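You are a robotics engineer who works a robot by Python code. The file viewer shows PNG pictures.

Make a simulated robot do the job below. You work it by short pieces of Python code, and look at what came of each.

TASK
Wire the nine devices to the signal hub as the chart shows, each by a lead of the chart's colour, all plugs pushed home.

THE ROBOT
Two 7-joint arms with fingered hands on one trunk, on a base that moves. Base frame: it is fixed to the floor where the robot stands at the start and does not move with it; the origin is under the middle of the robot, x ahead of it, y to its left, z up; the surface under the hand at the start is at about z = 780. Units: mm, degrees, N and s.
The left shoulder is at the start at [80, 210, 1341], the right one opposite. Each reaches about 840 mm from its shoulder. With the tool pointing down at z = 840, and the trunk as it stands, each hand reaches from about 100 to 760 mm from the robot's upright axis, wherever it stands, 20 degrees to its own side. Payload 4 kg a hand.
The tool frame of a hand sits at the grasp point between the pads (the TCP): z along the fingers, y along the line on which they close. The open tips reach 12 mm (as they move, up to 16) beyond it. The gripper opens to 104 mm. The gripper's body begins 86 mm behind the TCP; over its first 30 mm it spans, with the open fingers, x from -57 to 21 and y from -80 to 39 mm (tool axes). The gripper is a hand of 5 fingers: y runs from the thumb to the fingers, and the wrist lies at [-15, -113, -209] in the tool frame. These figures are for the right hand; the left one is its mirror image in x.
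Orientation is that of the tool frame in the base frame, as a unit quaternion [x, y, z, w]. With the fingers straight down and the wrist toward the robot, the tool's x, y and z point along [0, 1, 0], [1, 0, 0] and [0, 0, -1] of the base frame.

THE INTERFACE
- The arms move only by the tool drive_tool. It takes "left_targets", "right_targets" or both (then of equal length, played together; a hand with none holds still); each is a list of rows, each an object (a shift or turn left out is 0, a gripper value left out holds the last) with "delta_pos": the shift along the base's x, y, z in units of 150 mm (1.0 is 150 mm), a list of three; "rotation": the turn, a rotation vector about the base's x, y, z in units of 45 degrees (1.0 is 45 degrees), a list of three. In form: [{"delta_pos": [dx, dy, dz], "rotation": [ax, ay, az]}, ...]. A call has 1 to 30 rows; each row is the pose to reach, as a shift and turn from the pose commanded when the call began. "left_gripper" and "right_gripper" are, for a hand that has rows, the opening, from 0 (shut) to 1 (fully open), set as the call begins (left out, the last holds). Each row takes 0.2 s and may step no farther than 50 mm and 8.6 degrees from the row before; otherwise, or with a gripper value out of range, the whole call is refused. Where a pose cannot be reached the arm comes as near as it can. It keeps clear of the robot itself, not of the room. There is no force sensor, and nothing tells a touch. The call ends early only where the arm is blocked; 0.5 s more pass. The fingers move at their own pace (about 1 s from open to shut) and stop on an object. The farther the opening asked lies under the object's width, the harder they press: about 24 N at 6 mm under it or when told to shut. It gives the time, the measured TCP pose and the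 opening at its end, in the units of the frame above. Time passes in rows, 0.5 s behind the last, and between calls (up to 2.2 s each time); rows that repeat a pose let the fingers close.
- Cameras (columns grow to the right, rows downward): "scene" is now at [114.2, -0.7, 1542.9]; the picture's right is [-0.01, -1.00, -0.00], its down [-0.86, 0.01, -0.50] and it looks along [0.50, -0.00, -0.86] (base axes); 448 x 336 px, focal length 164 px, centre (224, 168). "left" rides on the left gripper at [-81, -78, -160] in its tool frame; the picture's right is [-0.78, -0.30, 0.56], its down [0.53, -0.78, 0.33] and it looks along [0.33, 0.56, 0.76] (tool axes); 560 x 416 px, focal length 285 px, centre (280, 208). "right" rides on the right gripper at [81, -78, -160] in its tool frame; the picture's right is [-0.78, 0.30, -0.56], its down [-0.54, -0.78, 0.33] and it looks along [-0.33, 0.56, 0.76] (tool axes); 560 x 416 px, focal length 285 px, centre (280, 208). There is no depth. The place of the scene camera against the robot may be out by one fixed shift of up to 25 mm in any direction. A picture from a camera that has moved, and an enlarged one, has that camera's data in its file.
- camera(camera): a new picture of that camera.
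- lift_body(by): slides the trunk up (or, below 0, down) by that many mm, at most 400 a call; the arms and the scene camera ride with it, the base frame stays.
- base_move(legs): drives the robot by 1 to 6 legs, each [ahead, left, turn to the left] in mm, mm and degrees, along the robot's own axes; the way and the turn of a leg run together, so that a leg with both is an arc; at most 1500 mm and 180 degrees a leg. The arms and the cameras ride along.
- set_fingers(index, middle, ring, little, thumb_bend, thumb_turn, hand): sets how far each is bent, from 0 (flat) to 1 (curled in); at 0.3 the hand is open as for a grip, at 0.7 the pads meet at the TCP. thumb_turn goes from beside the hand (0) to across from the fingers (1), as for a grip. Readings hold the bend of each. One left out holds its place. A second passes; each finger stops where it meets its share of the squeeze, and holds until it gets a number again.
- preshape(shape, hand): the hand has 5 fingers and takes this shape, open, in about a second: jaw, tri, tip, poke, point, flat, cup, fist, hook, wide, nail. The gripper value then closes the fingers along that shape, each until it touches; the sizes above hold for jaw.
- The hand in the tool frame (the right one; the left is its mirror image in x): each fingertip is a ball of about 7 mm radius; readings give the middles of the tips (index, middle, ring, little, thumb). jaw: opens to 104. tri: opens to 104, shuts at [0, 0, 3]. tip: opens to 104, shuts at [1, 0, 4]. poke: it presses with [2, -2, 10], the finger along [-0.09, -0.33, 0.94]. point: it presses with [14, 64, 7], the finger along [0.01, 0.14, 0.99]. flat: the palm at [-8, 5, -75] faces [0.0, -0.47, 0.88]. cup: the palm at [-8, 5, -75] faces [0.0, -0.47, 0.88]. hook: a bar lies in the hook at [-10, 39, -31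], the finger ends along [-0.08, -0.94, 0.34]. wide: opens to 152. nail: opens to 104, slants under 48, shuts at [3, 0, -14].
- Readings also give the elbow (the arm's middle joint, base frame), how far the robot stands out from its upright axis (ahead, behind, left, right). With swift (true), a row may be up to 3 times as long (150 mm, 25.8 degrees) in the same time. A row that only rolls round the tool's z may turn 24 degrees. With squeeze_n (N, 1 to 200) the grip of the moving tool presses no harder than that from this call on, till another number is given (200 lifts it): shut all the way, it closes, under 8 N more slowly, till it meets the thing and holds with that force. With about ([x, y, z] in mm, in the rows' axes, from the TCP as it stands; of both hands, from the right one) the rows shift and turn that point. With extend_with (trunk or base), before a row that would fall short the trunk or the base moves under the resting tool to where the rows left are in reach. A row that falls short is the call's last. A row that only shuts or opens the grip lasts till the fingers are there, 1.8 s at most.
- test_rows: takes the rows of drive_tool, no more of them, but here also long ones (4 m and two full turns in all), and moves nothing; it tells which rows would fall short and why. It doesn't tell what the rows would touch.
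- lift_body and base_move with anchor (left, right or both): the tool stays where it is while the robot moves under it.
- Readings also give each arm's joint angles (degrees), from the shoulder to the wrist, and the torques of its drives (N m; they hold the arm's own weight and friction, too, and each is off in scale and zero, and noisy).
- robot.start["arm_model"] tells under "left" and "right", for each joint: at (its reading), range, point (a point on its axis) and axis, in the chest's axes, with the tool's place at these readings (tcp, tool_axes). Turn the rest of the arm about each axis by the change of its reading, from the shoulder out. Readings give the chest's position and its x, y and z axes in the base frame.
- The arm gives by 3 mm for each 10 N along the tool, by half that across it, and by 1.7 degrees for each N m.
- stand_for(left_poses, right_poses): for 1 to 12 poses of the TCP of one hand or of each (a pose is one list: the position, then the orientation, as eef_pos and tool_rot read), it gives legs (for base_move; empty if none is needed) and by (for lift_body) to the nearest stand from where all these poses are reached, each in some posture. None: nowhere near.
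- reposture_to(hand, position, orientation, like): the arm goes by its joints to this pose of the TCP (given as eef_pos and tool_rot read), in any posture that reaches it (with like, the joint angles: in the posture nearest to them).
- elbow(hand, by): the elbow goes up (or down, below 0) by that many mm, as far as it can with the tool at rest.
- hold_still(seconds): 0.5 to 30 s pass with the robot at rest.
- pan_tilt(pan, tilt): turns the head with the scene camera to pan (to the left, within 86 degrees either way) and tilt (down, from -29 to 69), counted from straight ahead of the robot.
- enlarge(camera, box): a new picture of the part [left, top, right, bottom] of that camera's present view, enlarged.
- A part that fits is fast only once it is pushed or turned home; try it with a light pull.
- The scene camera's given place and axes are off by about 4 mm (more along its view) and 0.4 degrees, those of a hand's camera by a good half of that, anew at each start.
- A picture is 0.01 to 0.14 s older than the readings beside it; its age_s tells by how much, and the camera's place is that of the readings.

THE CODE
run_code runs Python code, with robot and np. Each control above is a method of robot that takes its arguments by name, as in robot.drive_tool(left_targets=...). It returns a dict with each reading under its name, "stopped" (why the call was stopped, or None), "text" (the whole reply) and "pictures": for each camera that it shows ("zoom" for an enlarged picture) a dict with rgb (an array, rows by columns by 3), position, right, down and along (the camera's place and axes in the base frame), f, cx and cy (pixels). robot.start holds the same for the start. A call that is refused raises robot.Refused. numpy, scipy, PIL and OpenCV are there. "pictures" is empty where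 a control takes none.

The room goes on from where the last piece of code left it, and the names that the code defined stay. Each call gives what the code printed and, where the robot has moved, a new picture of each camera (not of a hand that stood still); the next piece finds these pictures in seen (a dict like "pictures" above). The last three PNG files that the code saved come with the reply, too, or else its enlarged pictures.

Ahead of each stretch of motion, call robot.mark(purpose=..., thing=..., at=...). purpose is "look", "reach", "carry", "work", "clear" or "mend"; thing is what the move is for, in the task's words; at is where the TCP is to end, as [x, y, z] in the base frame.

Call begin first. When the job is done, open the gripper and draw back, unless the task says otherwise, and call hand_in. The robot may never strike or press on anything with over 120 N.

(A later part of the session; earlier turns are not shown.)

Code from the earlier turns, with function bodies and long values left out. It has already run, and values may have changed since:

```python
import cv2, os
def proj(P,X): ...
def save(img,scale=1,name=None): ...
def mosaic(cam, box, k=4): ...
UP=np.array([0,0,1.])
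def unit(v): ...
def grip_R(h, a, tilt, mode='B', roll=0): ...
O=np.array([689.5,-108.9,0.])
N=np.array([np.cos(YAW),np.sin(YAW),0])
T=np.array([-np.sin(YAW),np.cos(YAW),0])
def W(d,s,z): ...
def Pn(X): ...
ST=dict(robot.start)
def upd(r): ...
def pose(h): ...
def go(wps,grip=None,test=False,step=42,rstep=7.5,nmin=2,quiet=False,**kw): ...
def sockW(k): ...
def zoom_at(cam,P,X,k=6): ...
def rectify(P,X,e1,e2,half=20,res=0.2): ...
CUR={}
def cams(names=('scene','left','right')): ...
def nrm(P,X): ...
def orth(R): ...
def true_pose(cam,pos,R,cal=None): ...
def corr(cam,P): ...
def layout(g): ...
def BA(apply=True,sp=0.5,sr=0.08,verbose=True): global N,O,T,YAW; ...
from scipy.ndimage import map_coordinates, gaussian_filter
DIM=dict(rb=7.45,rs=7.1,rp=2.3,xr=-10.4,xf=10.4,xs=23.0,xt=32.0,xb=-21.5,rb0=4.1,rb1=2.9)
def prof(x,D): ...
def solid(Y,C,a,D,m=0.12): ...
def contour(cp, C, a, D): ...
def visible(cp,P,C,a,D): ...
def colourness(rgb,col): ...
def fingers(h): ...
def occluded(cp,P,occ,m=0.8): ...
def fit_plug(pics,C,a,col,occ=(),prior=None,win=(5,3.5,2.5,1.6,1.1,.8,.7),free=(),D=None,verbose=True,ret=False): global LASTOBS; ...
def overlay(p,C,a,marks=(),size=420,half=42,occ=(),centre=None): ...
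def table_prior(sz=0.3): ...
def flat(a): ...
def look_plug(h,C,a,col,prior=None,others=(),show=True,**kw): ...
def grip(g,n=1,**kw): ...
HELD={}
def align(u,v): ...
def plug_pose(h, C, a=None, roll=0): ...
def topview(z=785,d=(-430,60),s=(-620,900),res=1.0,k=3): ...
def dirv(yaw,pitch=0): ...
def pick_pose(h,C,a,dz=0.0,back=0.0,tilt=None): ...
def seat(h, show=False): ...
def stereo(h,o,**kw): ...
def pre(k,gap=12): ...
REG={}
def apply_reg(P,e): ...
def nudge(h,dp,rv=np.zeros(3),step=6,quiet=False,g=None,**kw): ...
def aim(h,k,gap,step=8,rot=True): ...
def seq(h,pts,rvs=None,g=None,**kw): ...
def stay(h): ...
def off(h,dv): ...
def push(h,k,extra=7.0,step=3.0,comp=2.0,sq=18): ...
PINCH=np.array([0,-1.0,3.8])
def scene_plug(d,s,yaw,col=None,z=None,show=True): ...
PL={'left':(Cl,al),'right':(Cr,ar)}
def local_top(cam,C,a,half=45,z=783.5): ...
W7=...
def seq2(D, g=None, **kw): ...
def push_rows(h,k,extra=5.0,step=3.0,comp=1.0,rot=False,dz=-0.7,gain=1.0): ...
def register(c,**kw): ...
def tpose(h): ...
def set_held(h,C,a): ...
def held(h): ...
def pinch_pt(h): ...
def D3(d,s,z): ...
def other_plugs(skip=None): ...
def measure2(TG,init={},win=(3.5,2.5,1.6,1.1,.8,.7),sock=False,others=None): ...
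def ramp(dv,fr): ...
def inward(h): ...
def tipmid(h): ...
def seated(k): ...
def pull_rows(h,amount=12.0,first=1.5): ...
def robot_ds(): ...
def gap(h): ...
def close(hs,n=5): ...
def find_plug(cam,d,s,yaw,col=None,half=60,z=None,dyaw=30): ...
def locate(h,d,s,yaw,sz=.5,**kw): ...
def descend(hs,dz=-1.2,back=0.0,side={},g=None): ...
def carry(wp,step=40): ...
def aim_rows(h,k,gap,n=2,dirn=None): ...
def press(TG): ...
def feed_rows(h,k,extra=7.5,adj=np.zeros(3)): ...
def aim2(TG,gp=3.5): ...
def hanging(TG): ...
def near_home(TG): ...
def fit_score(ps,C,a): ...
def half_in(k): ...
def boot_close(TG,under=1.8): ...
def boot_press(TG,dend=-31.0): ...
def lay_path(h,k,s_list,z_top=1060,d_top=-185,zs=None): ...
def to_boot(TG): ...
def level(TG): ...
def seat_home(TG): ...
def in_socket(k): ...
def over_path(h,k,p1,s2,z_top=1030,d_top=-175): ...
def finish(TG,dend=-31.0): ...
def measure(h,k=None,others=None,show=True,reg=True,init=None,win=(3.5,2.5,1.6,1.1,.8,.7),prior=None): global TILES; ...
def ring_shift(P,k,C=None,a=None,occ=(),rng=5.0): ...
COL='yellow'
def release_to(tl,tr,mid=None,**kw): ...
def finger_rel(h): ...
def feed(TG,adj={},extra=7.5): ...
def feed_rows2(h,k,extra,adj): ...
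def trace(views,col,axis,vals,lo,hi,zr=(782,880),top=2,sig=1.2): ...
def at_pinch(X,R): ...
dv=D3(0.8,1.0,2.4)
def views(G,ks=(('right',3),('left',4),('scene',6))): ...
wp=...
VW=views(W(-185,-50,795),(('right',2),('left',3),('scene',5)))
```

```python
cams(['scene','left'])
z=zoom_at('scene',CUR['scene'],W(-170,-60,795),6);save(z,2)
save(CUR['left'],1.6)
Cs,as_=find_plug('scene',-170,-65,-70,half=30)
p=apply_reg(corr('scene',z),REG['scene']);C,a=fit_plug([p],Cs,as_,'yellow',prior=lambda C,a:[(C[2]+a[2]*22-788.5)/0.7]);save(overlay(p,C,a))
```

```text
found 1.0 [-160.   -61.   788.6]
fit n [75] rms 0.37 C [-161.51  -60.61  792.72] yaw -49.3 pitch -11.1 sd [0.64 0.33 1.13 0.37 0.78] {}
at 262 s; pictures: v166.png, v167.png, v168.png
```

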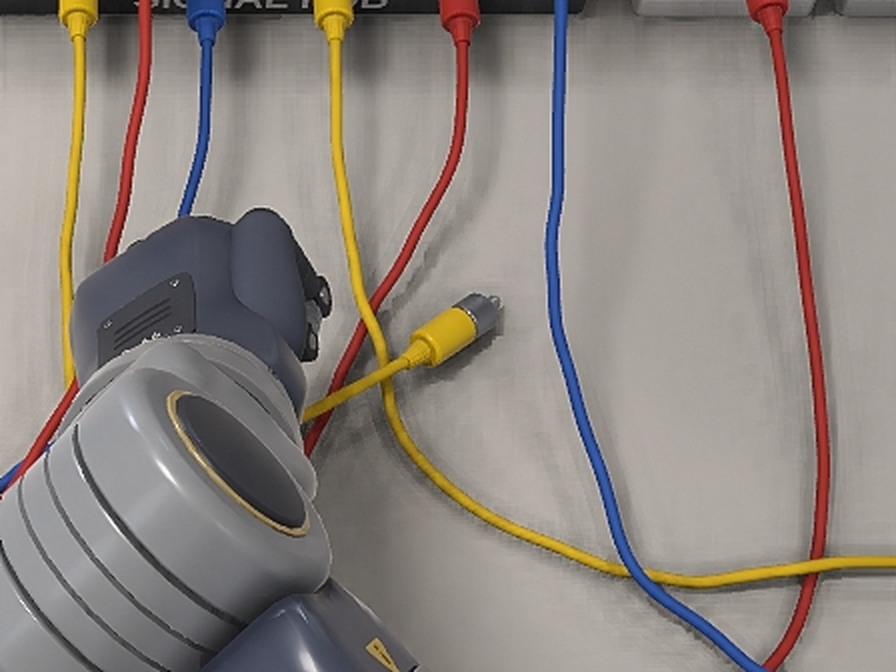

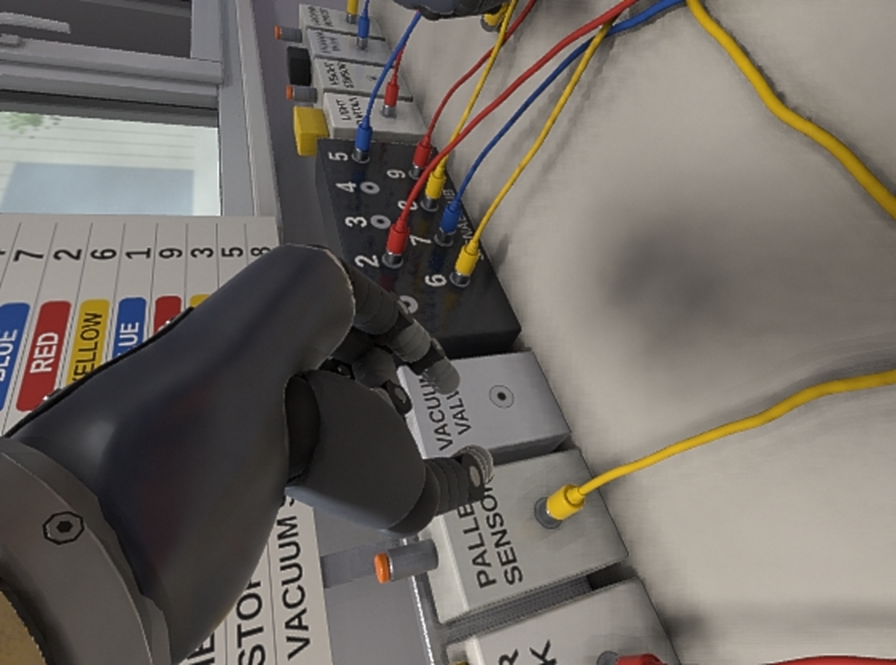

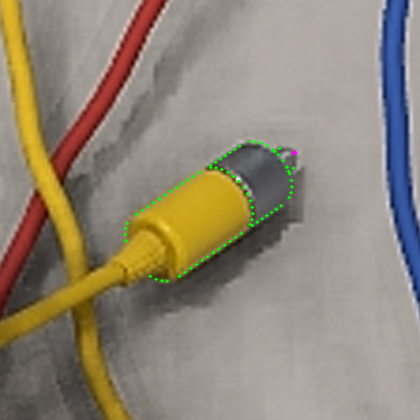

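```python
robot.mark(purpose='reach',thing='yellow lead for the part sensor (right plug)',at=C.tolist())
Rg=grip_R('right',dirv(-52),36)
wp=[at_pinch(W(-212,8,803),pose('right')[1]),at_pinch(W(-211,6,803),pose('right')[1]),at_pinch(W(-198,-14,826),grip_R('right',dirv(-63),33)),at_pinch(W(-166,-56,826),Rg)]
grip({'right':0.21},n=1)
go({'right':wp[2:]},step=30)
def fit_loose(h,C,a,cs,prior=None,**kw):
    for c in cs: register(c,verbose=False)
    cams(cs);ps=[corr(c,zoom_at(c,CUR[c],C+a*6,4 if c==h else 6)) for c in cs];ps=[p for p in ps if p is not None]
    occ=fingers(h);C,a=fit_plug(ps,C,a,COL,occ=occ,prior=prior,**kw)
    p,R=pose(h);F=np.array(ST[h+'_fingertips']);print('pinch-plug',Pn(pinch_pt(h))-Pn(C))
    save(np.hstack([overlay(q,C,a,marks=[p+R@F[0],p+R@F[4]],occ=occ) for q in ps]));return C,a
C1,a1=find_plug('right',-161,-61,-50,half=24)
C,a=fit_loose('right',C1+UP*2,dirv(np.degrees(np.arctan2(a1@T,a1@N)),-5),['right'],prior=lambda C,a:[(C[2]+a[2]*22-788.5)/0.4])
```

```text
right t 263.0 dsz [-211.58   10.16  812.2 ] w 23.9 q [-26.0, 7.0, -16.0, 95.0, -36.0, -75.0, 12.0]
right t 264.0 dsz [-165.15  -52.21  830.2 ] w 23.6 q [-14.0, 2.0, -8.0, 101.0, -20.0, -58.0, -24.0]
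  err right [1.44 1.41 1.13] [-0.01  0.06 -0.33]
found 0.97 [-165.   -63.   788.6]
fit n [71] rms 0.45 C [-165.11  -64.19  789.44] yaw -50.1 pitch -2.5 sd [0.57 0.44 0.5  0.16 0.25] {}
pinch-plug [ 0.63  9.09 37.51]
at 264 s; pictures: scene, right, v169.png
```

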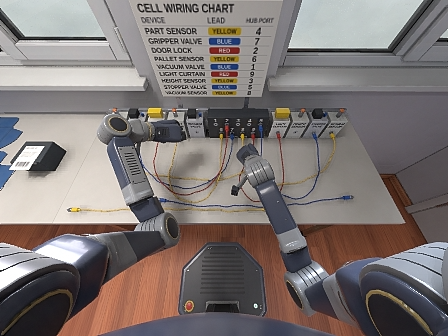

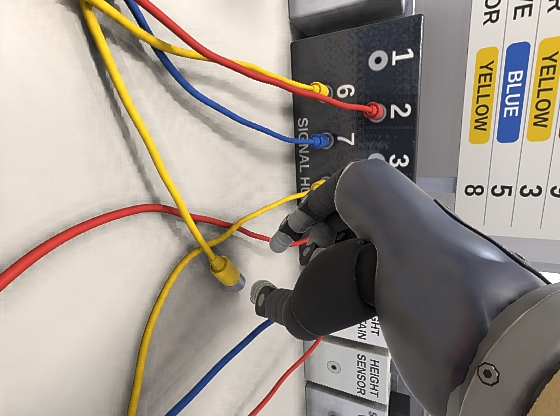

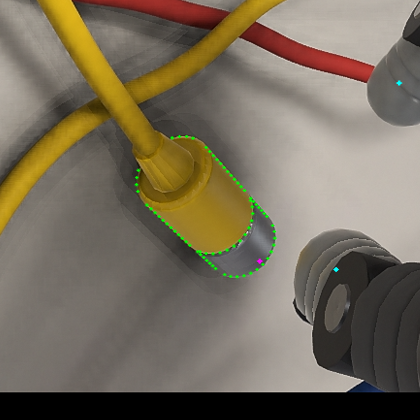

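```python
def low_pose(h,C,a,back=1.5,z=786.8,tilt=42,roll=3.0):
    ah=unit(a-UP*a[2]);R=grip_R(h,ah,tilt,'B',roll*(1 if h=='right' else -1));X=np.array(C)-ah*back;X[2]=z
    return X-R@PINCH,R
PL['right']=(C,a);h='right'
p,R=low_pose(h,C,a,back=2.0)
go({h:[(p+UP*16,R),(p+UP*5,R),(p,R)]},step=20)
C,a,tl=look_plug(h,C,a,COL,prior=(lambda C,a,z0=C[2]:[(C[2]-z0)/0.7]));PL[h]=(C,a)
e=Pn(pinch_pt(h))-Pn(C);print(e,Pn(pinch_pt(h)))
p,R=pose(h);print([Pn(p+R@np.array(ST['right_fingertips'][i])) for i in(0,4)])
if abs(e[0])<4.5 and abs(e[1])<4.5:
    tl+=close([h],n=4);p,R=pose(h);print([Pn(p+R@np.array(ST['right_fingertips'][i])) for i in(0,4)])
save(np.hstack(tl))
```

```text
right t 265.1 dsz [-167.75  -59.78  790.9 ] w 23.3 q [-14.0, -4.0, -8.0, 95.0, -29.0, -41.0, -19.0]
  err right [-0.38  0.38  1.23] [-0.09  0.    0.27]
fit n [54] rms 0.38 C [-166.95  -63.06  788.77] yaw -47.8 pitch -1.0 sd [0.95 0.64 0.38 0.27 0.21] {}
  in tool [-0.87 -1.61  3.55] axis [-0.729, 0.033, 0.684] tips [ 0.4 18.1  4.4] [ -1.8 -18.7   2. ]
[ 0.19  0.78 -0.73] [-166.76  -62.28  788.03]
[array([-152.1 ,  -50.02,  788.3 ]), array([-180.27,  -73.88,  789.66])]
right t 266.6 dsz [-167.26  -59.71  791.3 ] w 9.0 q [-14.0, -4.0, -8.0, 95.0, -29.0, -41.0, -19.0]
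fit n [40] rms 0.40 C [-162.78  -63.26  789.42] yaw -47.5 pitch -0.8 sd [1.41 0.89 0.55 0.43 0.31] {}
  in tool [-2.87  1.    5.19] axis [-0.732, 0.036, 0.68] tips [ 0.9 10.8  3.7] [ -2.1 -12.2   3. ]
  gap 23.0
[array([-157.73,  -53.97,  788.57]), array([-174.19,  -70.29,  789.78])]
at 267 s; pictures: scene, right, v170.png
```

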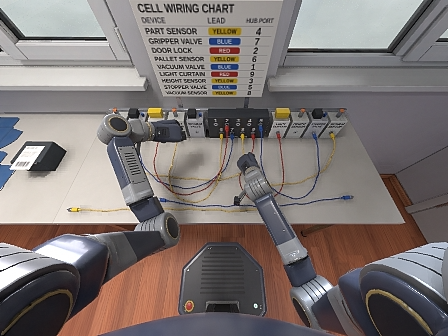

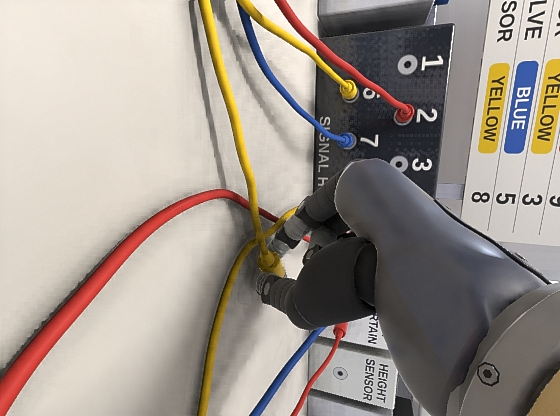

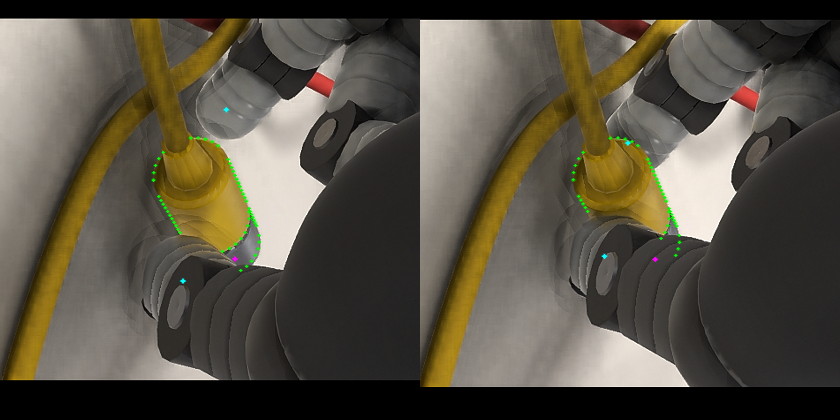

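```python
cams(['right']);P=corr('right',mosaic('right',[130,180,330,416],3))
ci=cv2.GaussianBlur(colourness(P['rgb'],'yellow').astype(np.float32),(0,0),1.5)
pts=[]
for d in range(-195,-250,-5):
    ss=np.arange(-120,-25,.25);X=np.array([W(d,s,783.3) for s in ss]);uv=proj(P,X)-.5;v=map_coordinates(ci,[uv[:,1],uv[:,0]],order=1)
    m=v>0.7
    from scipy.ndimage import label
    L,n=label(m);print(d,[(round(ss[L==i].mean(),1),round(np.ptp(ss[L==i]),1)) for i in range(1,n+1)])
im=rectify(P,W(-205,-45,783.3),-T,-N,(70,70),0.2);save(im)
print(held('right'),Pn(held('right')[0]))
```

```text
-195 [(np.float64(-43.8), np.float64(7.0))]
-200 [(np.float64(-46.0), np.float64(8.5))]
-205 [(np.float64(-48.8), np.float64(9.5))]
-210 [(np.float64(-52.5), np.float64(11.0))]
-215 [(np.float64(-57.1), np.float64(12.2))]
-220 [(np.float64(-62.4), np.float64(13.2))]
-225 [(np.float64(-68.8), np.float64(15.0))]
-230 [(np.float64(-77.0), np.float64(18.5))]
-235 [(np.float64(-87.9), np.float64(23.2))]
-240 [(np.float64(-98.4), np.float64(19.8))]
-245 [(np.float64(-101.6), np.float64(2.8))]
(array([ 516.75, -146.24,  786.72]), array([ 0.56, -0.83,  0.04])) [-164.61  -63.5   786.72]
at 267 s; pictures: v171.png
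```

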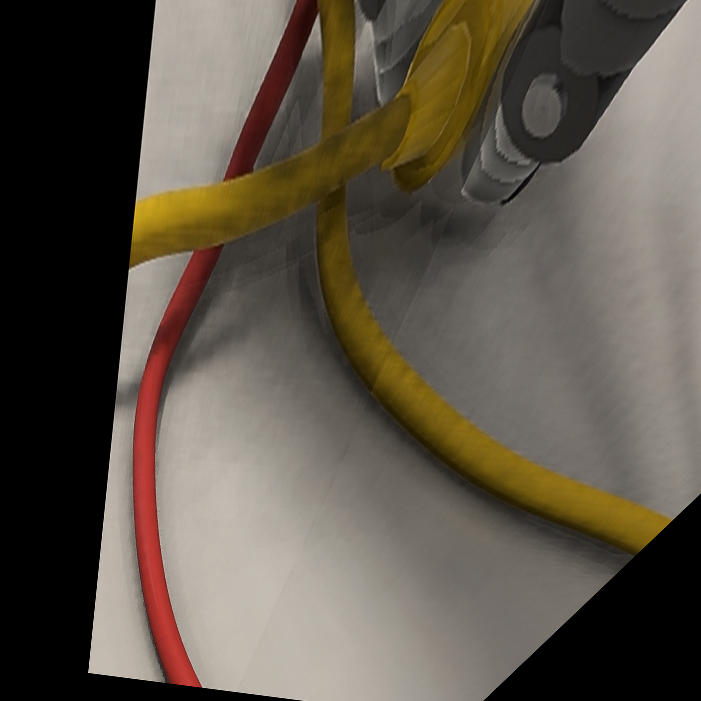

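```python
h='right';a=dirv(-48.5);Cn=W(-221.3,-43.3,790.6)
robot.mark(purpose='mend',thing='yellow plug: take a deeper grip',at=Cn.tolist())
p0,R0=pose(h);p,R=low_pose(h,Cn,a,back=2.0,z=786.8,tilt=48,roll=1.5)
go({h:[(p0+UP*13-N*3,R0),(p+UP*17+N*8,R),(p+UP*9,R),(p+UP*4.2,R)]},step=24)
dv=p-pose(h)[0]
seq2({h:([dv*.1,dv*.5,dv],None)},g=0.185,squeeze_n=10);print(gap(h))
C,a,tl=look_plug(h,Cn,dirv(-48.5,9),COL,prior=(lambda C,a:[(C[2]-12*a[2]-788.5)/0.4]));PL[h]=(C,a)
print(Pn(pinch_pt(h))-Pn(C));save(np.hstack(tl))
```

```text
right t 268.1 dsz [-226.56  -41.35  790.6 ] w 8.3 q [-18.0, -12.0, -15.0, 100.0, -49.0, -45.0, -4.0]
  err right [-2.76 -2.28 -2.97] [-0.17  0.41 -0.46]
right t 269.6 asked [ 2.76  2.28 -1.23] moved [ 3.54  3.37 -0.4 ] tq [-0.14, 4.76, -0.2, 5.93, -0.32, 0.43, 0.17] [-0.3, 16.7, 4.6] [-2.2, -19.3, 3.2]
36.0
fit n [49] rms 0.53 C [-216.9   -45.71  789.94] yaw -49.5 pitch 5.0 sd [0.93 0.64 0.27 0.24 0.18] {}
  in tool [-6.41 -0.45  7.48] axis [-0.732, -0.008, 0.681] tips [-0.3 16.7  4.6] [ -2.2 -19.3   3.2]
[-4.99  4.97 -2.3 ]
at 270 s; pictures: scene, right, v172.png
```

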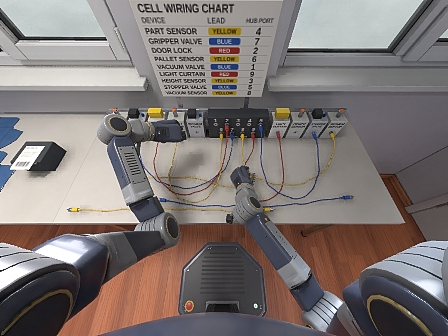

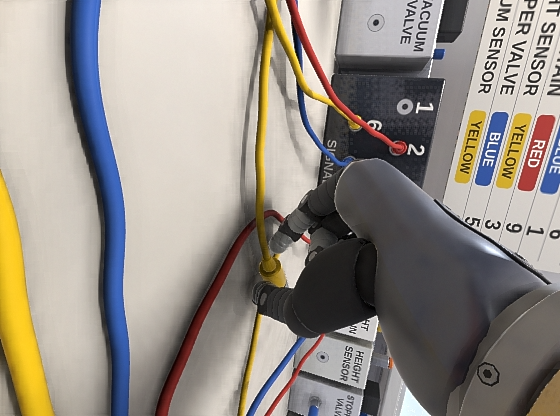

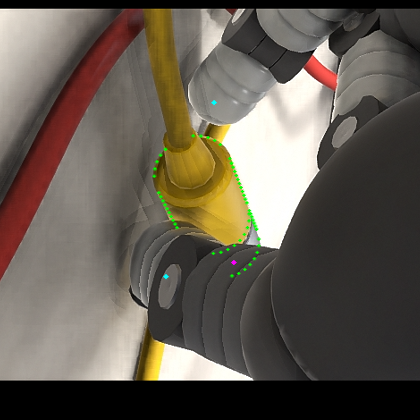

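```python
for c in ['scene']: register(c,verbose=False)
cams(['right','scene'])
ps=[corr('right',zoom_at('right',CUR['right'],Cn,4)),apply_reg(corr('scene',zoom_at('scene',CUR['scene'],Cn,6)),REG['scene'])]
occ=fingers(h)
C,a=fit_plug(ps[:1],Cn,dirv(-48.5,9),COL,occ=occ,win=(3.5,2.5,1.6,1.1,.8,.7));print(Pn(pinch_pt(h))-Pn(C))
save(np.hstack([overlay(p,C,a,occ=occ,size=600) for p in ps]))
```

```text
fit n [49] rms 0.43 C [-220.06  -43.86  791.13] yaw -48.4 pitch 3.5 sd [1.3  0.88 0.38 0.26 0.22] {}
[-1.83  3.12 -3.49]
at 270 s; pictures: v173.png
```

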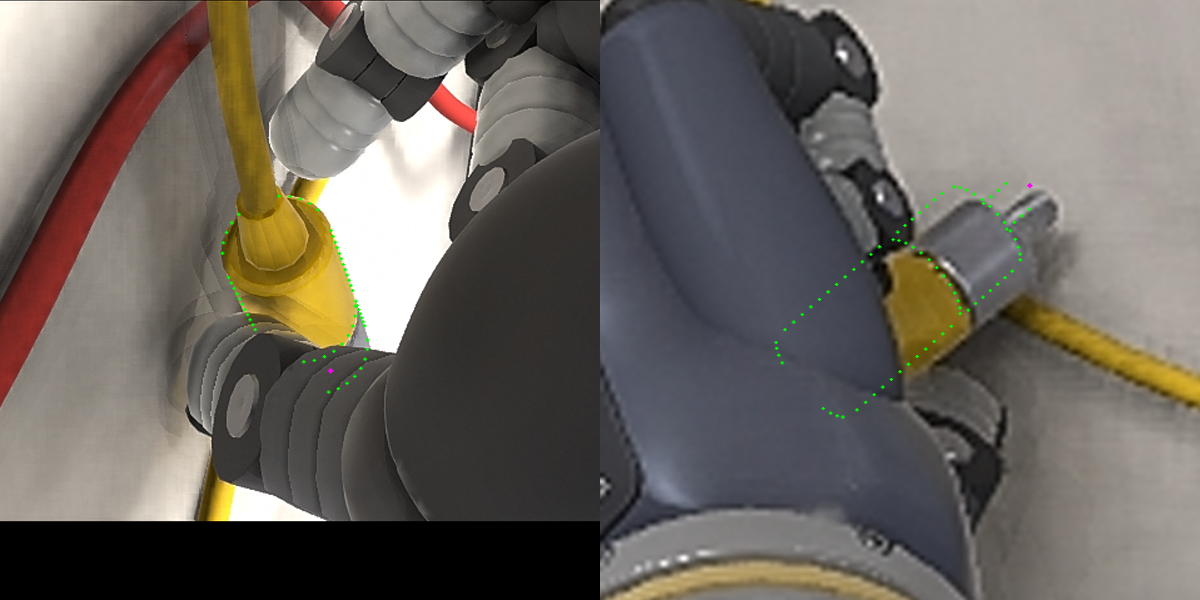

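```python
C=(C+PL[h][0])/2;a=dirv(-48.7,6);PL[h]=(C,a);dv=dirv(-48.5)*3.0
seq2({h:([dv,dv,dv,dv],None)},g=0,squeeze_n=10);print('gap',gap(h))
p,R=pose(h);F=np.array(ST['right_fingertips']);c=R.T@(C-p);c[1]=(F[0][1]+F[4][1])/2+0.3;HELD[h]=(c,R.T@a);print(HELD[h])
TG={'right':4}
if 21.5<gap(h)<27:
    C,a=held(h)
    wp=[plug_pose(h,C+UP*20+N*6,dirv(-47,7)),plug_pose(h,W(-160,-48,858),dirv(-28,10)),plug_pose(h,W(-92,-51,882),dirv(-6,5)),plug_pose(h,pre(4,12),dirv(1,0))]
    robot.mark(purpose='carry',thing='yellow lead to hub port 4',at=wp[-1][0].tolist())
    r=carry({h:wp},step=38)
    measure2(TG,win=W7);finger_rel(h)
    Ch,ah=held(h);e=Pn(Ch+ah*32)-Pn(sockW(4))
    if gap(h)>21 and -18<e[0]<-5 and np.hypot(e[1],e[2])<12:
        robot.mark(purpose='work',thing='yellow plug into hub port 4',at=(sockW(4)-N*27).tolist())
        yw=np.degrees(np.arctan2(ah@T,ah@N))
        seq2({h:aim_rows(h,4,3.0,dirn=dirv(np.clip(yw,-3.5,3.5),2))});measure2(TG);finger_rel(h)
        Ch,ah=held(h);e=Pn(Ch+ah*32)-Pn(sockW(4))
        if np.hypot(e[1],e[2])<4.2 and e[0]<-1.0 and gap(h)>21:
            ok=feed(TG,extra=5.0);print('fed',ok)
```

```text
right t 271.2 asked [ 1.99 -2.25  0.  ] moved [ 3.87 -0.83  0.8 ] tq [0.81, 1.84, 0.82, 4.61, -0.18, -0.01, 0.15] [1.5, 10.5, 5.2] [0.2, -12.7, 2.3]
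gap 23.2
(array([-3.01, -0.8 ,  3.92]), array([-0.74,  0.  ,  0.67]))
8 rows: every row is in reach
right fingertips at the last pose, as now bent (base frame): [[636.0, -142.0, 870.0], [604.0, -152.0, 919.0], [610.0, -155.0, 936.0], [614.0, -157.0, 948.0], [632.0, -165.0, 872.0]]
right t 273.9 dsz [-48.78 -50.63 874.1 ] w 7.2 q [-4.0, 28.0, 12.0, 77.0, 39.0, -74.0, -113.0]
  err right [ 0.09 -1.36 -2.83] [ 0.22  0.16 -0.18]
gaps 40.7 23.2
  right 4 ring [0.39 0.08] 1.00 score 67/[37, 38] yaw 0.3 pitch -0.0 in tool [-3.08 -0.8   1.75] TIP [-13.41  -1.15  -0.91] body [-45.41  -1.33  -0.89] pinch [-46.34  -1.52  -4.47]
right finger mid: along -1.5 up -4.4 left -0.4 gap 23.2 in-hand tilt 41.8
right t 274.8 asked [10.46  1.15 -0.35] moved [10.28 -1.08 -0.6 ] tq [-0.09, 16.71, 0.45, 6.51, 0.92, 0.52, 0.02] [1.5, 10.5, 5.2] [0.2, -12.7, 2.3]
  right 4 ring [0.18 0.32] 0.99 score 68/[38, 39] yaw -0.2 pitch 2.0 in tool [-4.1   0.14  1.04] TIP [-2.66 -1.93  0.36] body [-34.64  -1.81  -0.78] pinch [-35.69  -2.97  -5.61]
right finger mid: along -2.1 up -5.0 left -1.0 gap 23.2 in-hand tilt 41.6
right t 276.3 asked [13.16  0.83  0.15] moved [9.87 2.3  0.1 ] tq [1.71, 21.3, 1.54, 7.39, 0.85, 1.55, -0.28] [1.1, 9.1, 3.5] [1.0, -13.2, 2.3]
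  right 4 ring [0.3 0.1] 0.99 score 62/[41, 31] yaw -2.1 pitch -0.5 in tool [-2.49  0.68 -1.32] TIP [4.37 0.11 0.12] body [-27.61   1.26   0.4 ] pinch [-25.88  -0.4   -5.03]
right finger mid: along 0.4 up -5.7 left -2.7 gap 22.3 in-hand tilt 43.8
fed True
at 276 s; pictures: scene, right, v174.png, v175.png, v176.png
```

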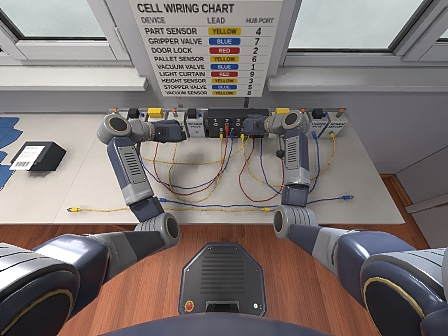

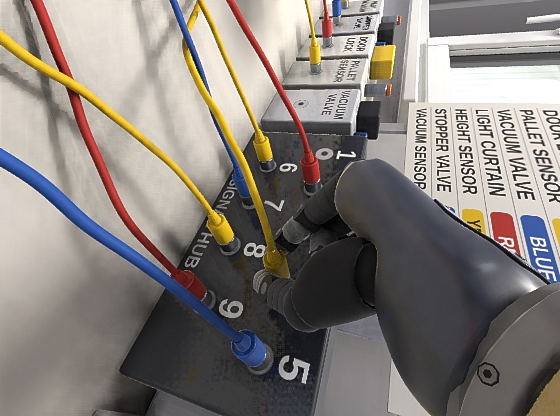

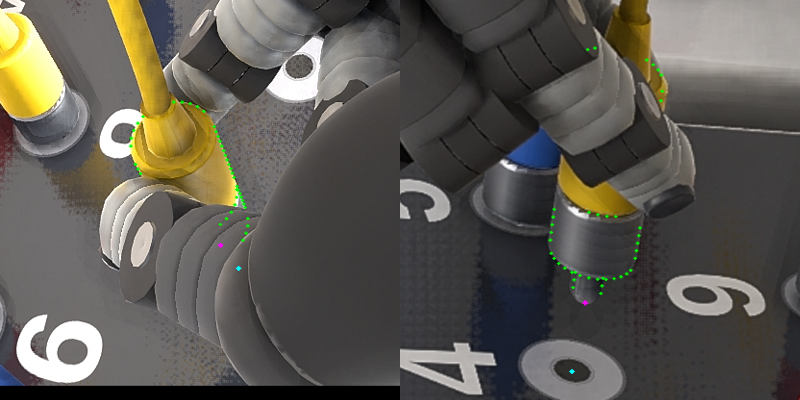

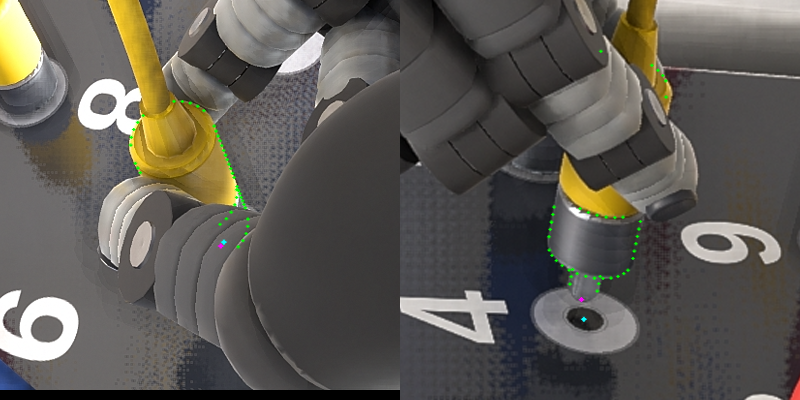

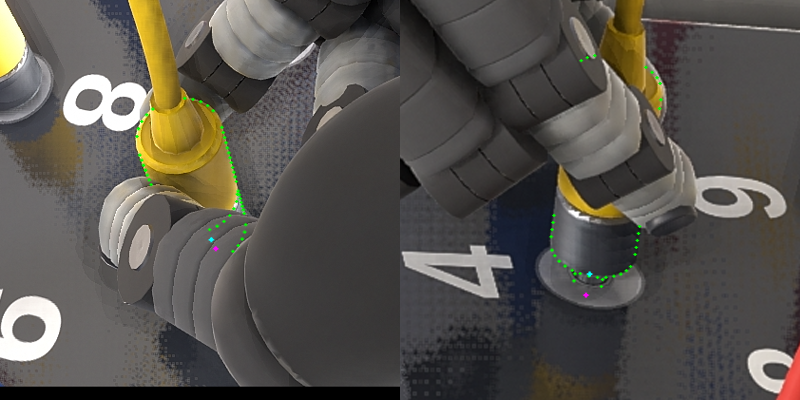

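```python
robot.mark(purpose='work',thing='press the yellow plug home in hub port 4',at=(sockW(4)-N*36).tolist())
ok=seat_home(TG);print('home',ok)
```

```text
right t 277.4 asked [-23.77   2.13   0.26] moved [-20.28   1.69   0.3 ] tq [0.32, 15.9, 0.52, 5.73, 0.82, 0.5, 0.08] [-0.2, 18.8, 3.7] [-0.2, -18.6, 2.9]
  right 4 ring [0.32 0.09] 1.00 score 71/[33, 51] yaw -2.0 pitch 2.4 in tool [-16.35  -1.55  13.79] TIP [ 4.3   0.19 -0.03] body [-27.66   1.28  -1.39] pinch [-46.39   1.65  -5.45]
right t 278.9 asked [-0.24 -1.65  4.65] moved [-1.96 -0.4   6.2 ] tq [1.07, 16.99, 0.33, 6.09, 0.81, 0.66, -0.1] [1.3, 5.4, 3.6] [0.6, -10.0, 4.2]
  right 4 ring [0.62 0.4 ] 1.00 score 52/[0, 65] yaw -0.1 pitch -0.7 in tool [-12.69  -1.8   17.53] TIP [3.06 0.05 0.09] body [-28.93   0.1    0.5 ] pinch [-47.59   0.72   1.69]
right t 280.8 asked [16.59 -0.1  -0.4 ] moved [ 8.35  0.96 -2.2 ] tq [2.03, 25.02, 1.95, 7.75, 0.5, 3.3, -0.88] [3.0, 2.5, 3.8] [1.7, -11.7, 6.0]
  right 4 ring [0.3  0.26] 0.99 score 50/[3, 61] yaw -0.9 pitch 2.4 in tool [-11.63  -2.46  14.85] TIP [8.11 0.19 0.34] body [-23.86   0.69  -0.98] pinch [-39.92   1.91  -0.77]
right t 282.1 asked [-13.92  -0.16   1.08] moved [-0.94 -2.47  2.  ] tq [0.28, 13.18, 0.33, 6.08, 0.79, -0.26, 0.2] [2.5, 3.7, 3.9] [1.0, -10.7, 6.3]
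  right 4 ring [0.16 0.19] 0.99 score 50/[0, 64] yaw -0.3 pitch 0.8 in tool [-11.7   -0.28  16.7 ] TIP [8.44 0.05 0.04] body [-23.56   0.21  -0.39] pinch [-40.92  -0.7    0.87]
home False
at 282 s; pictures: scene, right, v178.png, v179.png, v180.png
```

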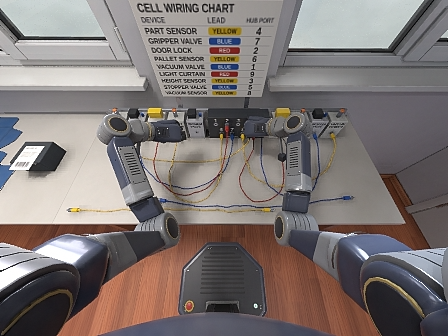

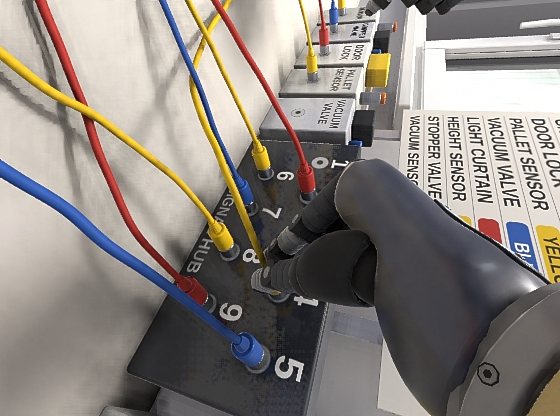

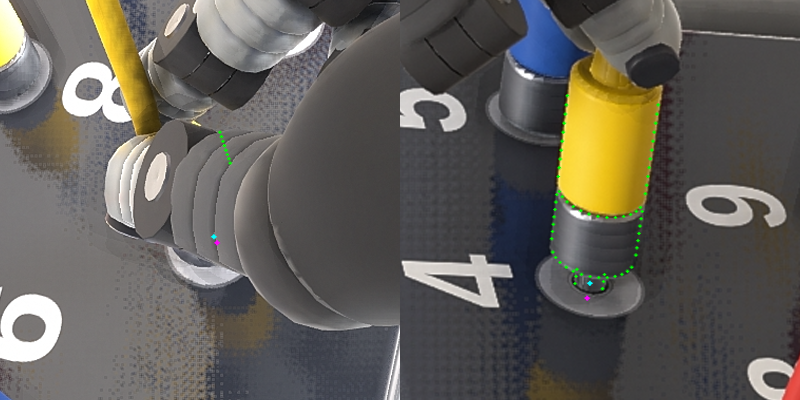

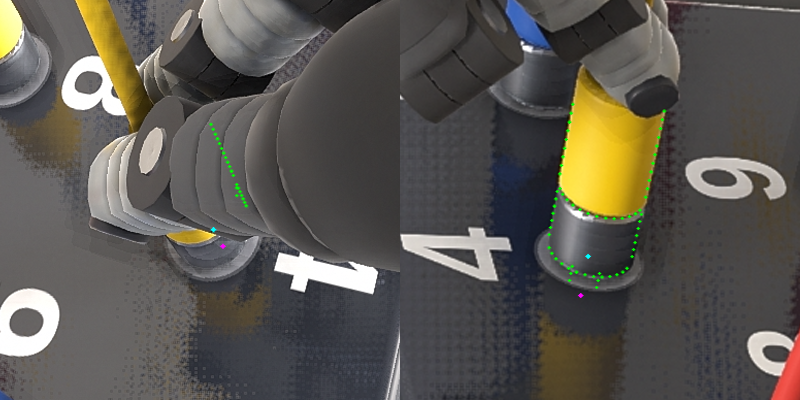

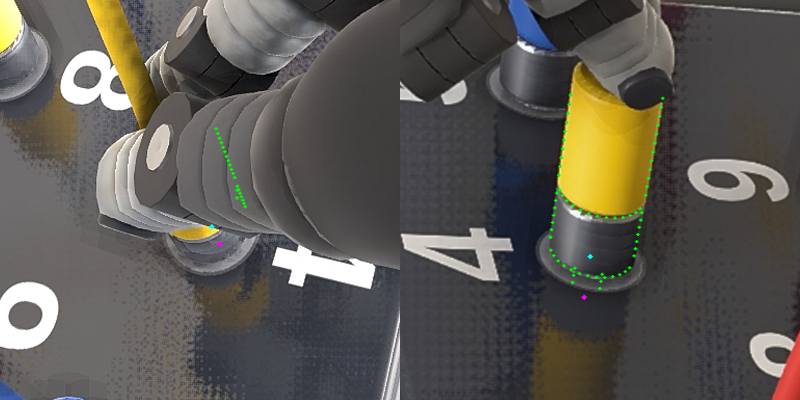

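```python
COLOF={'part':'yellow',4:'yellow','gv':'blue',7:'blue','door':'red',2:'red','pal':'yellow',6:'yellow','vv':'blue',1:'blue','lc':'red',9:'red','hs':'yellow',3:'yellow','sv':'blue',5:'blue','vs':'yellow',8:'yellow'}
def check(k,cs,hs=('left','right')):
    C,a=seated(k);occ=sum([fingers(h) for h in hs],[])+other_plugs(k);ps=[];note=''
    for c in cs:
        z=zoom_at(c,CUR[c],C+a*12,6 if np.linalg.norm(C-CUR[c]['position'])>280 else 4)
        if z is None: continue
        p=apply_reg(corr(c,z),REG[c])
        if p is None: continue
        sh,sc=ring_shift(p,k,C,a,occ)
        if sh is not None and sc>0.5: p['position']=p['position']-sh;note+=f' ring {Pn(O+sh)[1:]} {sc:.2f}'
        else: note+=' no ring'
        ps.append(p)
    C,a=fit_plug(ps,C,a,COLOF[k],occ=occ,win=(2.5,1.9,1.6,1.1,.8,.7),prior=in_socket(k),verbose=False)
    print(k,note,'body',Pn(C)-Pn(sockW(k)),'n',[int(o[2].sum()) for o in LASTOBS])
    return [overlay(p,C,a,marks=[sockW(k)],occ=occ,size=400,half=26,centre=C+a*12) for p in ps]
for c in ['left','right']: register(c,verbose=False)
tl=[]
for k in (4,2,8,9): tl+=check(k,['left'])
save(np.hstack(tl))
```

```text
4  ring [0.15 0.2 ] 0.99 body [-23.63   0.32  -0.36] n [63]
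2  ring [0.08 0.19] 0.99 body [-24.45   0.64  -0.32] n [72]
8  ring [0.11 0.28] 0.97 body [-23.66   0.39  -0.24] n [74]
9  ring [ 0.44 -0.19] 0.85 body [-23.37  -0.07  -0.94] n [68]
at 282 s; pictures: v181.png
```

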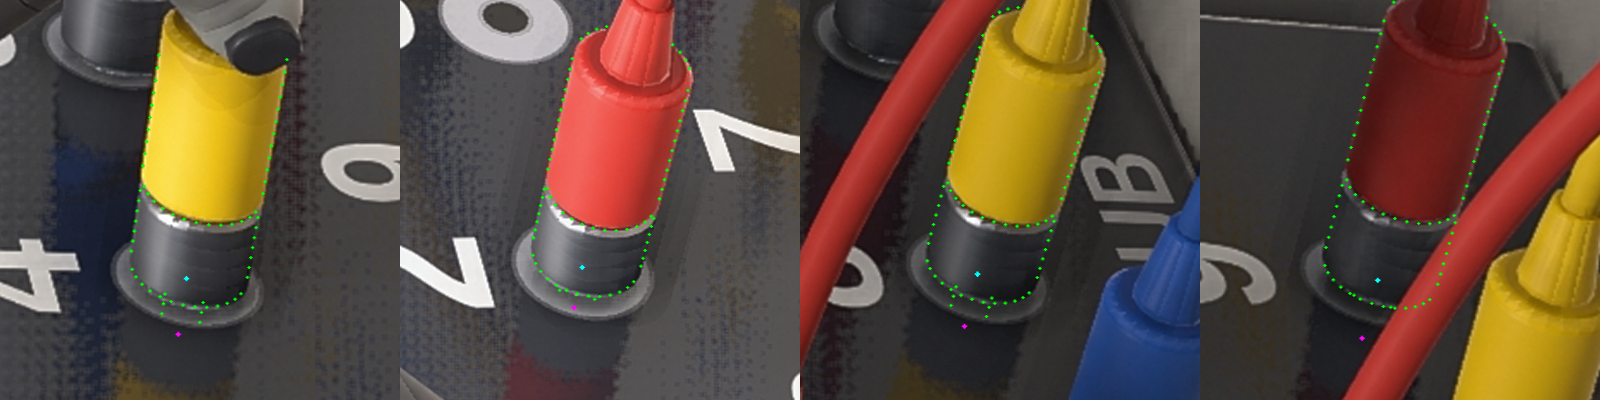

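```python
print(DIM)
register('scene',verbose=False)
rows=[]
for k in (2,8,7,6):
    rows.append(np.hstack(check(k,['left','right','scene'])))
    check(k,['right']);check(k,['left']);check(k,['scene'])
save(np.vstack(rows[:2]));save(np.vstack(rows[2:]))
```

```text
{'rb': 7.35, 'rs': 7.25, 'rp': 2.4, 'xr': -11.1, 'xf': 10.5, 'xs': 22.5, 'xt': 32.0, 'xb': -22, 'rb0': 4.1, 'rb1': 2.9}
2  ring [0.08 0.19] 0.99 no ring ring [-0.16 -0.22] 0.99 body [-23.96   0.17  -0.51] n [72, 63, 74]
2  no ring body [-24.85  -0.84  -0.18] n [63]
2  ring [0.08 0.19] 0.99 body [-24.46   0.65  -0.32] n [72]
2  ring [-0.17 -0.22] 0.99 body [-23.84   0.37  -0.16] n [74]
8  ring [0.12 0.28] 0.97 ring [ 0.38 -0.18] 0.96 no ring body [-23.39   0.13  -0.23] n [73, 70, 48]
8  ring [ 0.39 -0.18] 0.96 body [-24.08  -0.36   0.4 ] n [70]
8  ring [0.13 0.29] 0.96 body [-23.73   0.47  -0.21] n [73]
8  no ring body [-23.82   0.32   0.4 ] n [48]
7  ring [ 0.13 -0.  ] 0.97 ring [ 0.16 -0.3 ] 0.58 ring [-0.22 -0.14] 0.96 body [-24.52   0.09   0.02] n [72, 49, 76]
7  ring [-0.17 -0.3 ] 0.58 body [-24.95  -0.04   0.45] n [48]
7  ring [0.13 0.  ] 0.97 body [-24.52   0.03  -0.08] n [71]
7  ring [-0.22 -0.14] 0.96 body [-24.51   0.15   0.12] n [74]
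6  ring [0.02 0.15] 0.96 ring [-0.03 -0.05] 0.97 ring [-0.19 -0.23] 0.99 body [-22.53  -0.05   0.11] n [72, 72, 72]
6  ring [-0.02 -0.05] 0.96 body [-22.87  -0.36   0.28] n [72]
6  ring [0.02 0.16] 0.96 body [-23.01   0.42   0.37] n [73]
6  ring [-0.19 -0.22] 0.99 body [-20.29  -0.1   -1.66] n [76]
at 282 s; pictures: v182.png, v183.png
```

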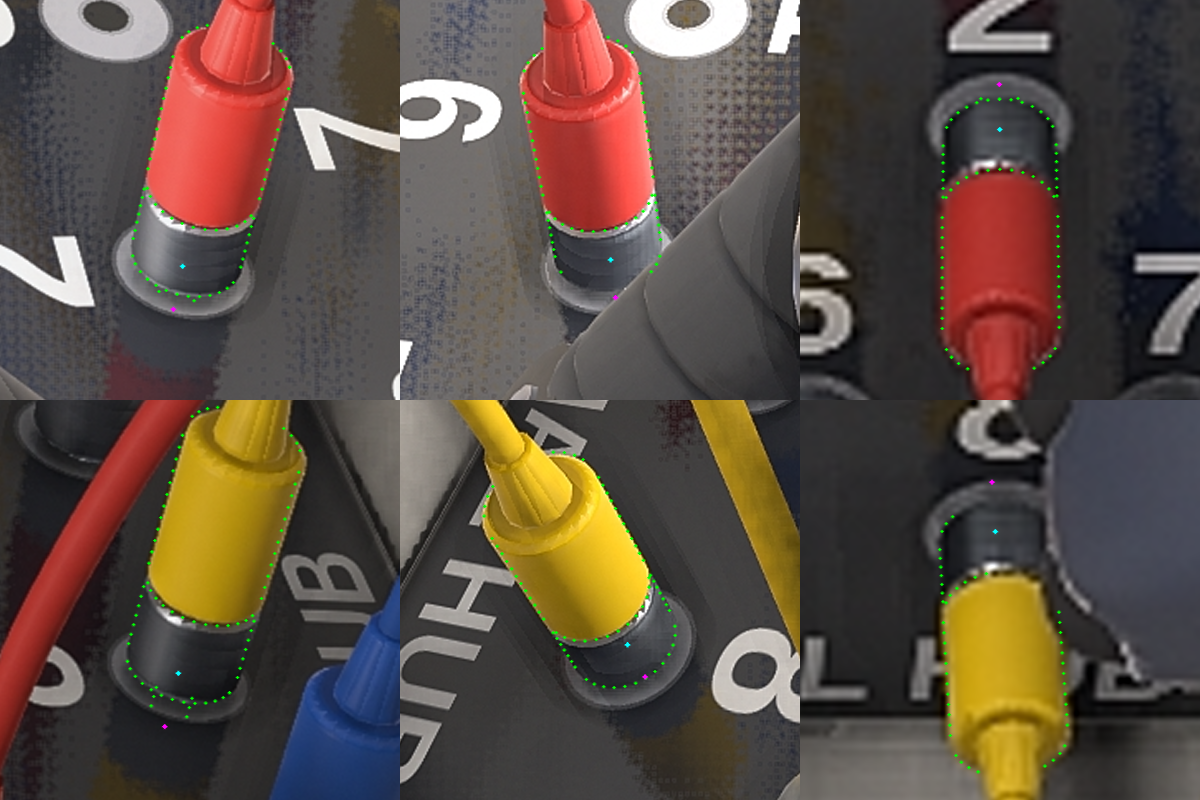

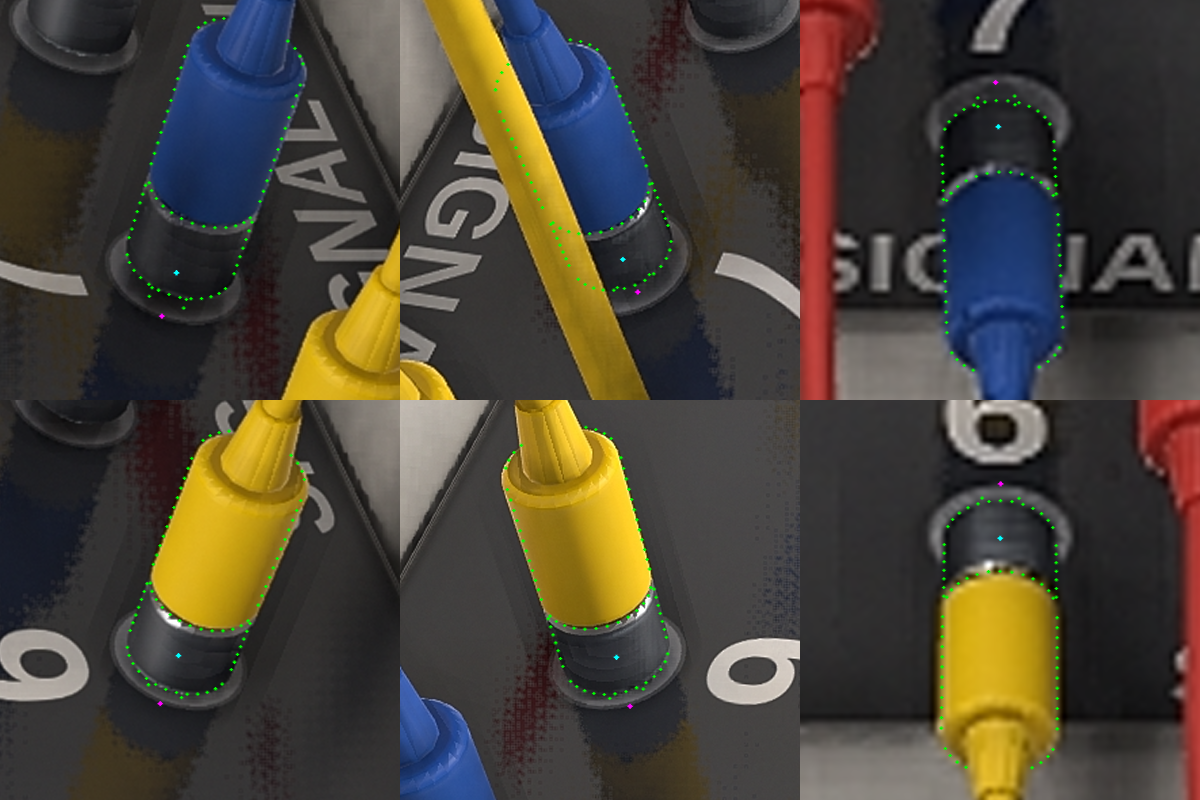

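```python
rows=[]
for k,cs in (('part',['right','scene']),('gv',['right','scene']),('door',['right','scene']),('pal',['right','scene']),(9,['left','right']),(5,['left','right']),('lc',['left','scene']),('sv',['left','scene']),('vs',['left','scene'])):
    try:
        t=check(k,cs);t=(t+[t[0]*0])[:2];rows.append(np.hstack(t))
    except Exception as e: print(k,'fail',e)
save(np.vstack([np.hstack(rows[0:2]),np.hstack(rows[2:4])]));save(np.vstack([np.hstack(rows[4:6]),np.hstack(rows[6:8])]))
```

```text
part  ring [-0.2  -0.18] 0.86 no ring body [-22.86  -0.65  -0.57] n [49, 23]
gv  ring [-0.33 -0.12] 0.93 no ring body [-24.37  -0.09  -0.  ] n [57, 12]
door  ring [-0.23 -0.04] 0.78 no ring body [-25.17   0.64   0.1 ] n [75, 23]
pal  ring [-0.26 -0.02] 0.85 no ring body [-23.89  -0.09   0.54] n [70, 13]
9  ring [ 0.43 -0.18] 0.84 ring [-0.2  -0.08] 0.85 body [-23.97   0.89  -0.56] n [66, 38]
5  ring [ 0.42 -0.22] 0.99 ring [ 0.62 -0.55] 0.99 body [-23.46  -0.2   -0.09] n [12, 70]
lc  ring [0.46 0.49] 0.66 no ring body [-22.48  -1.09  -1.1 ] n [51, 16]
sv  ring [0.93 0.05] 0.65 no ring body [-25.56  -0.12   0.08] n [75, 74]
vs  ring [ 1.11 -0.18] 0.65 ring [-0.24 -0.28] 0.54 body [-22.63   0.94  -0.01] n [58, 75]
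at 282 s; pictures: v184.png, v185.png
```

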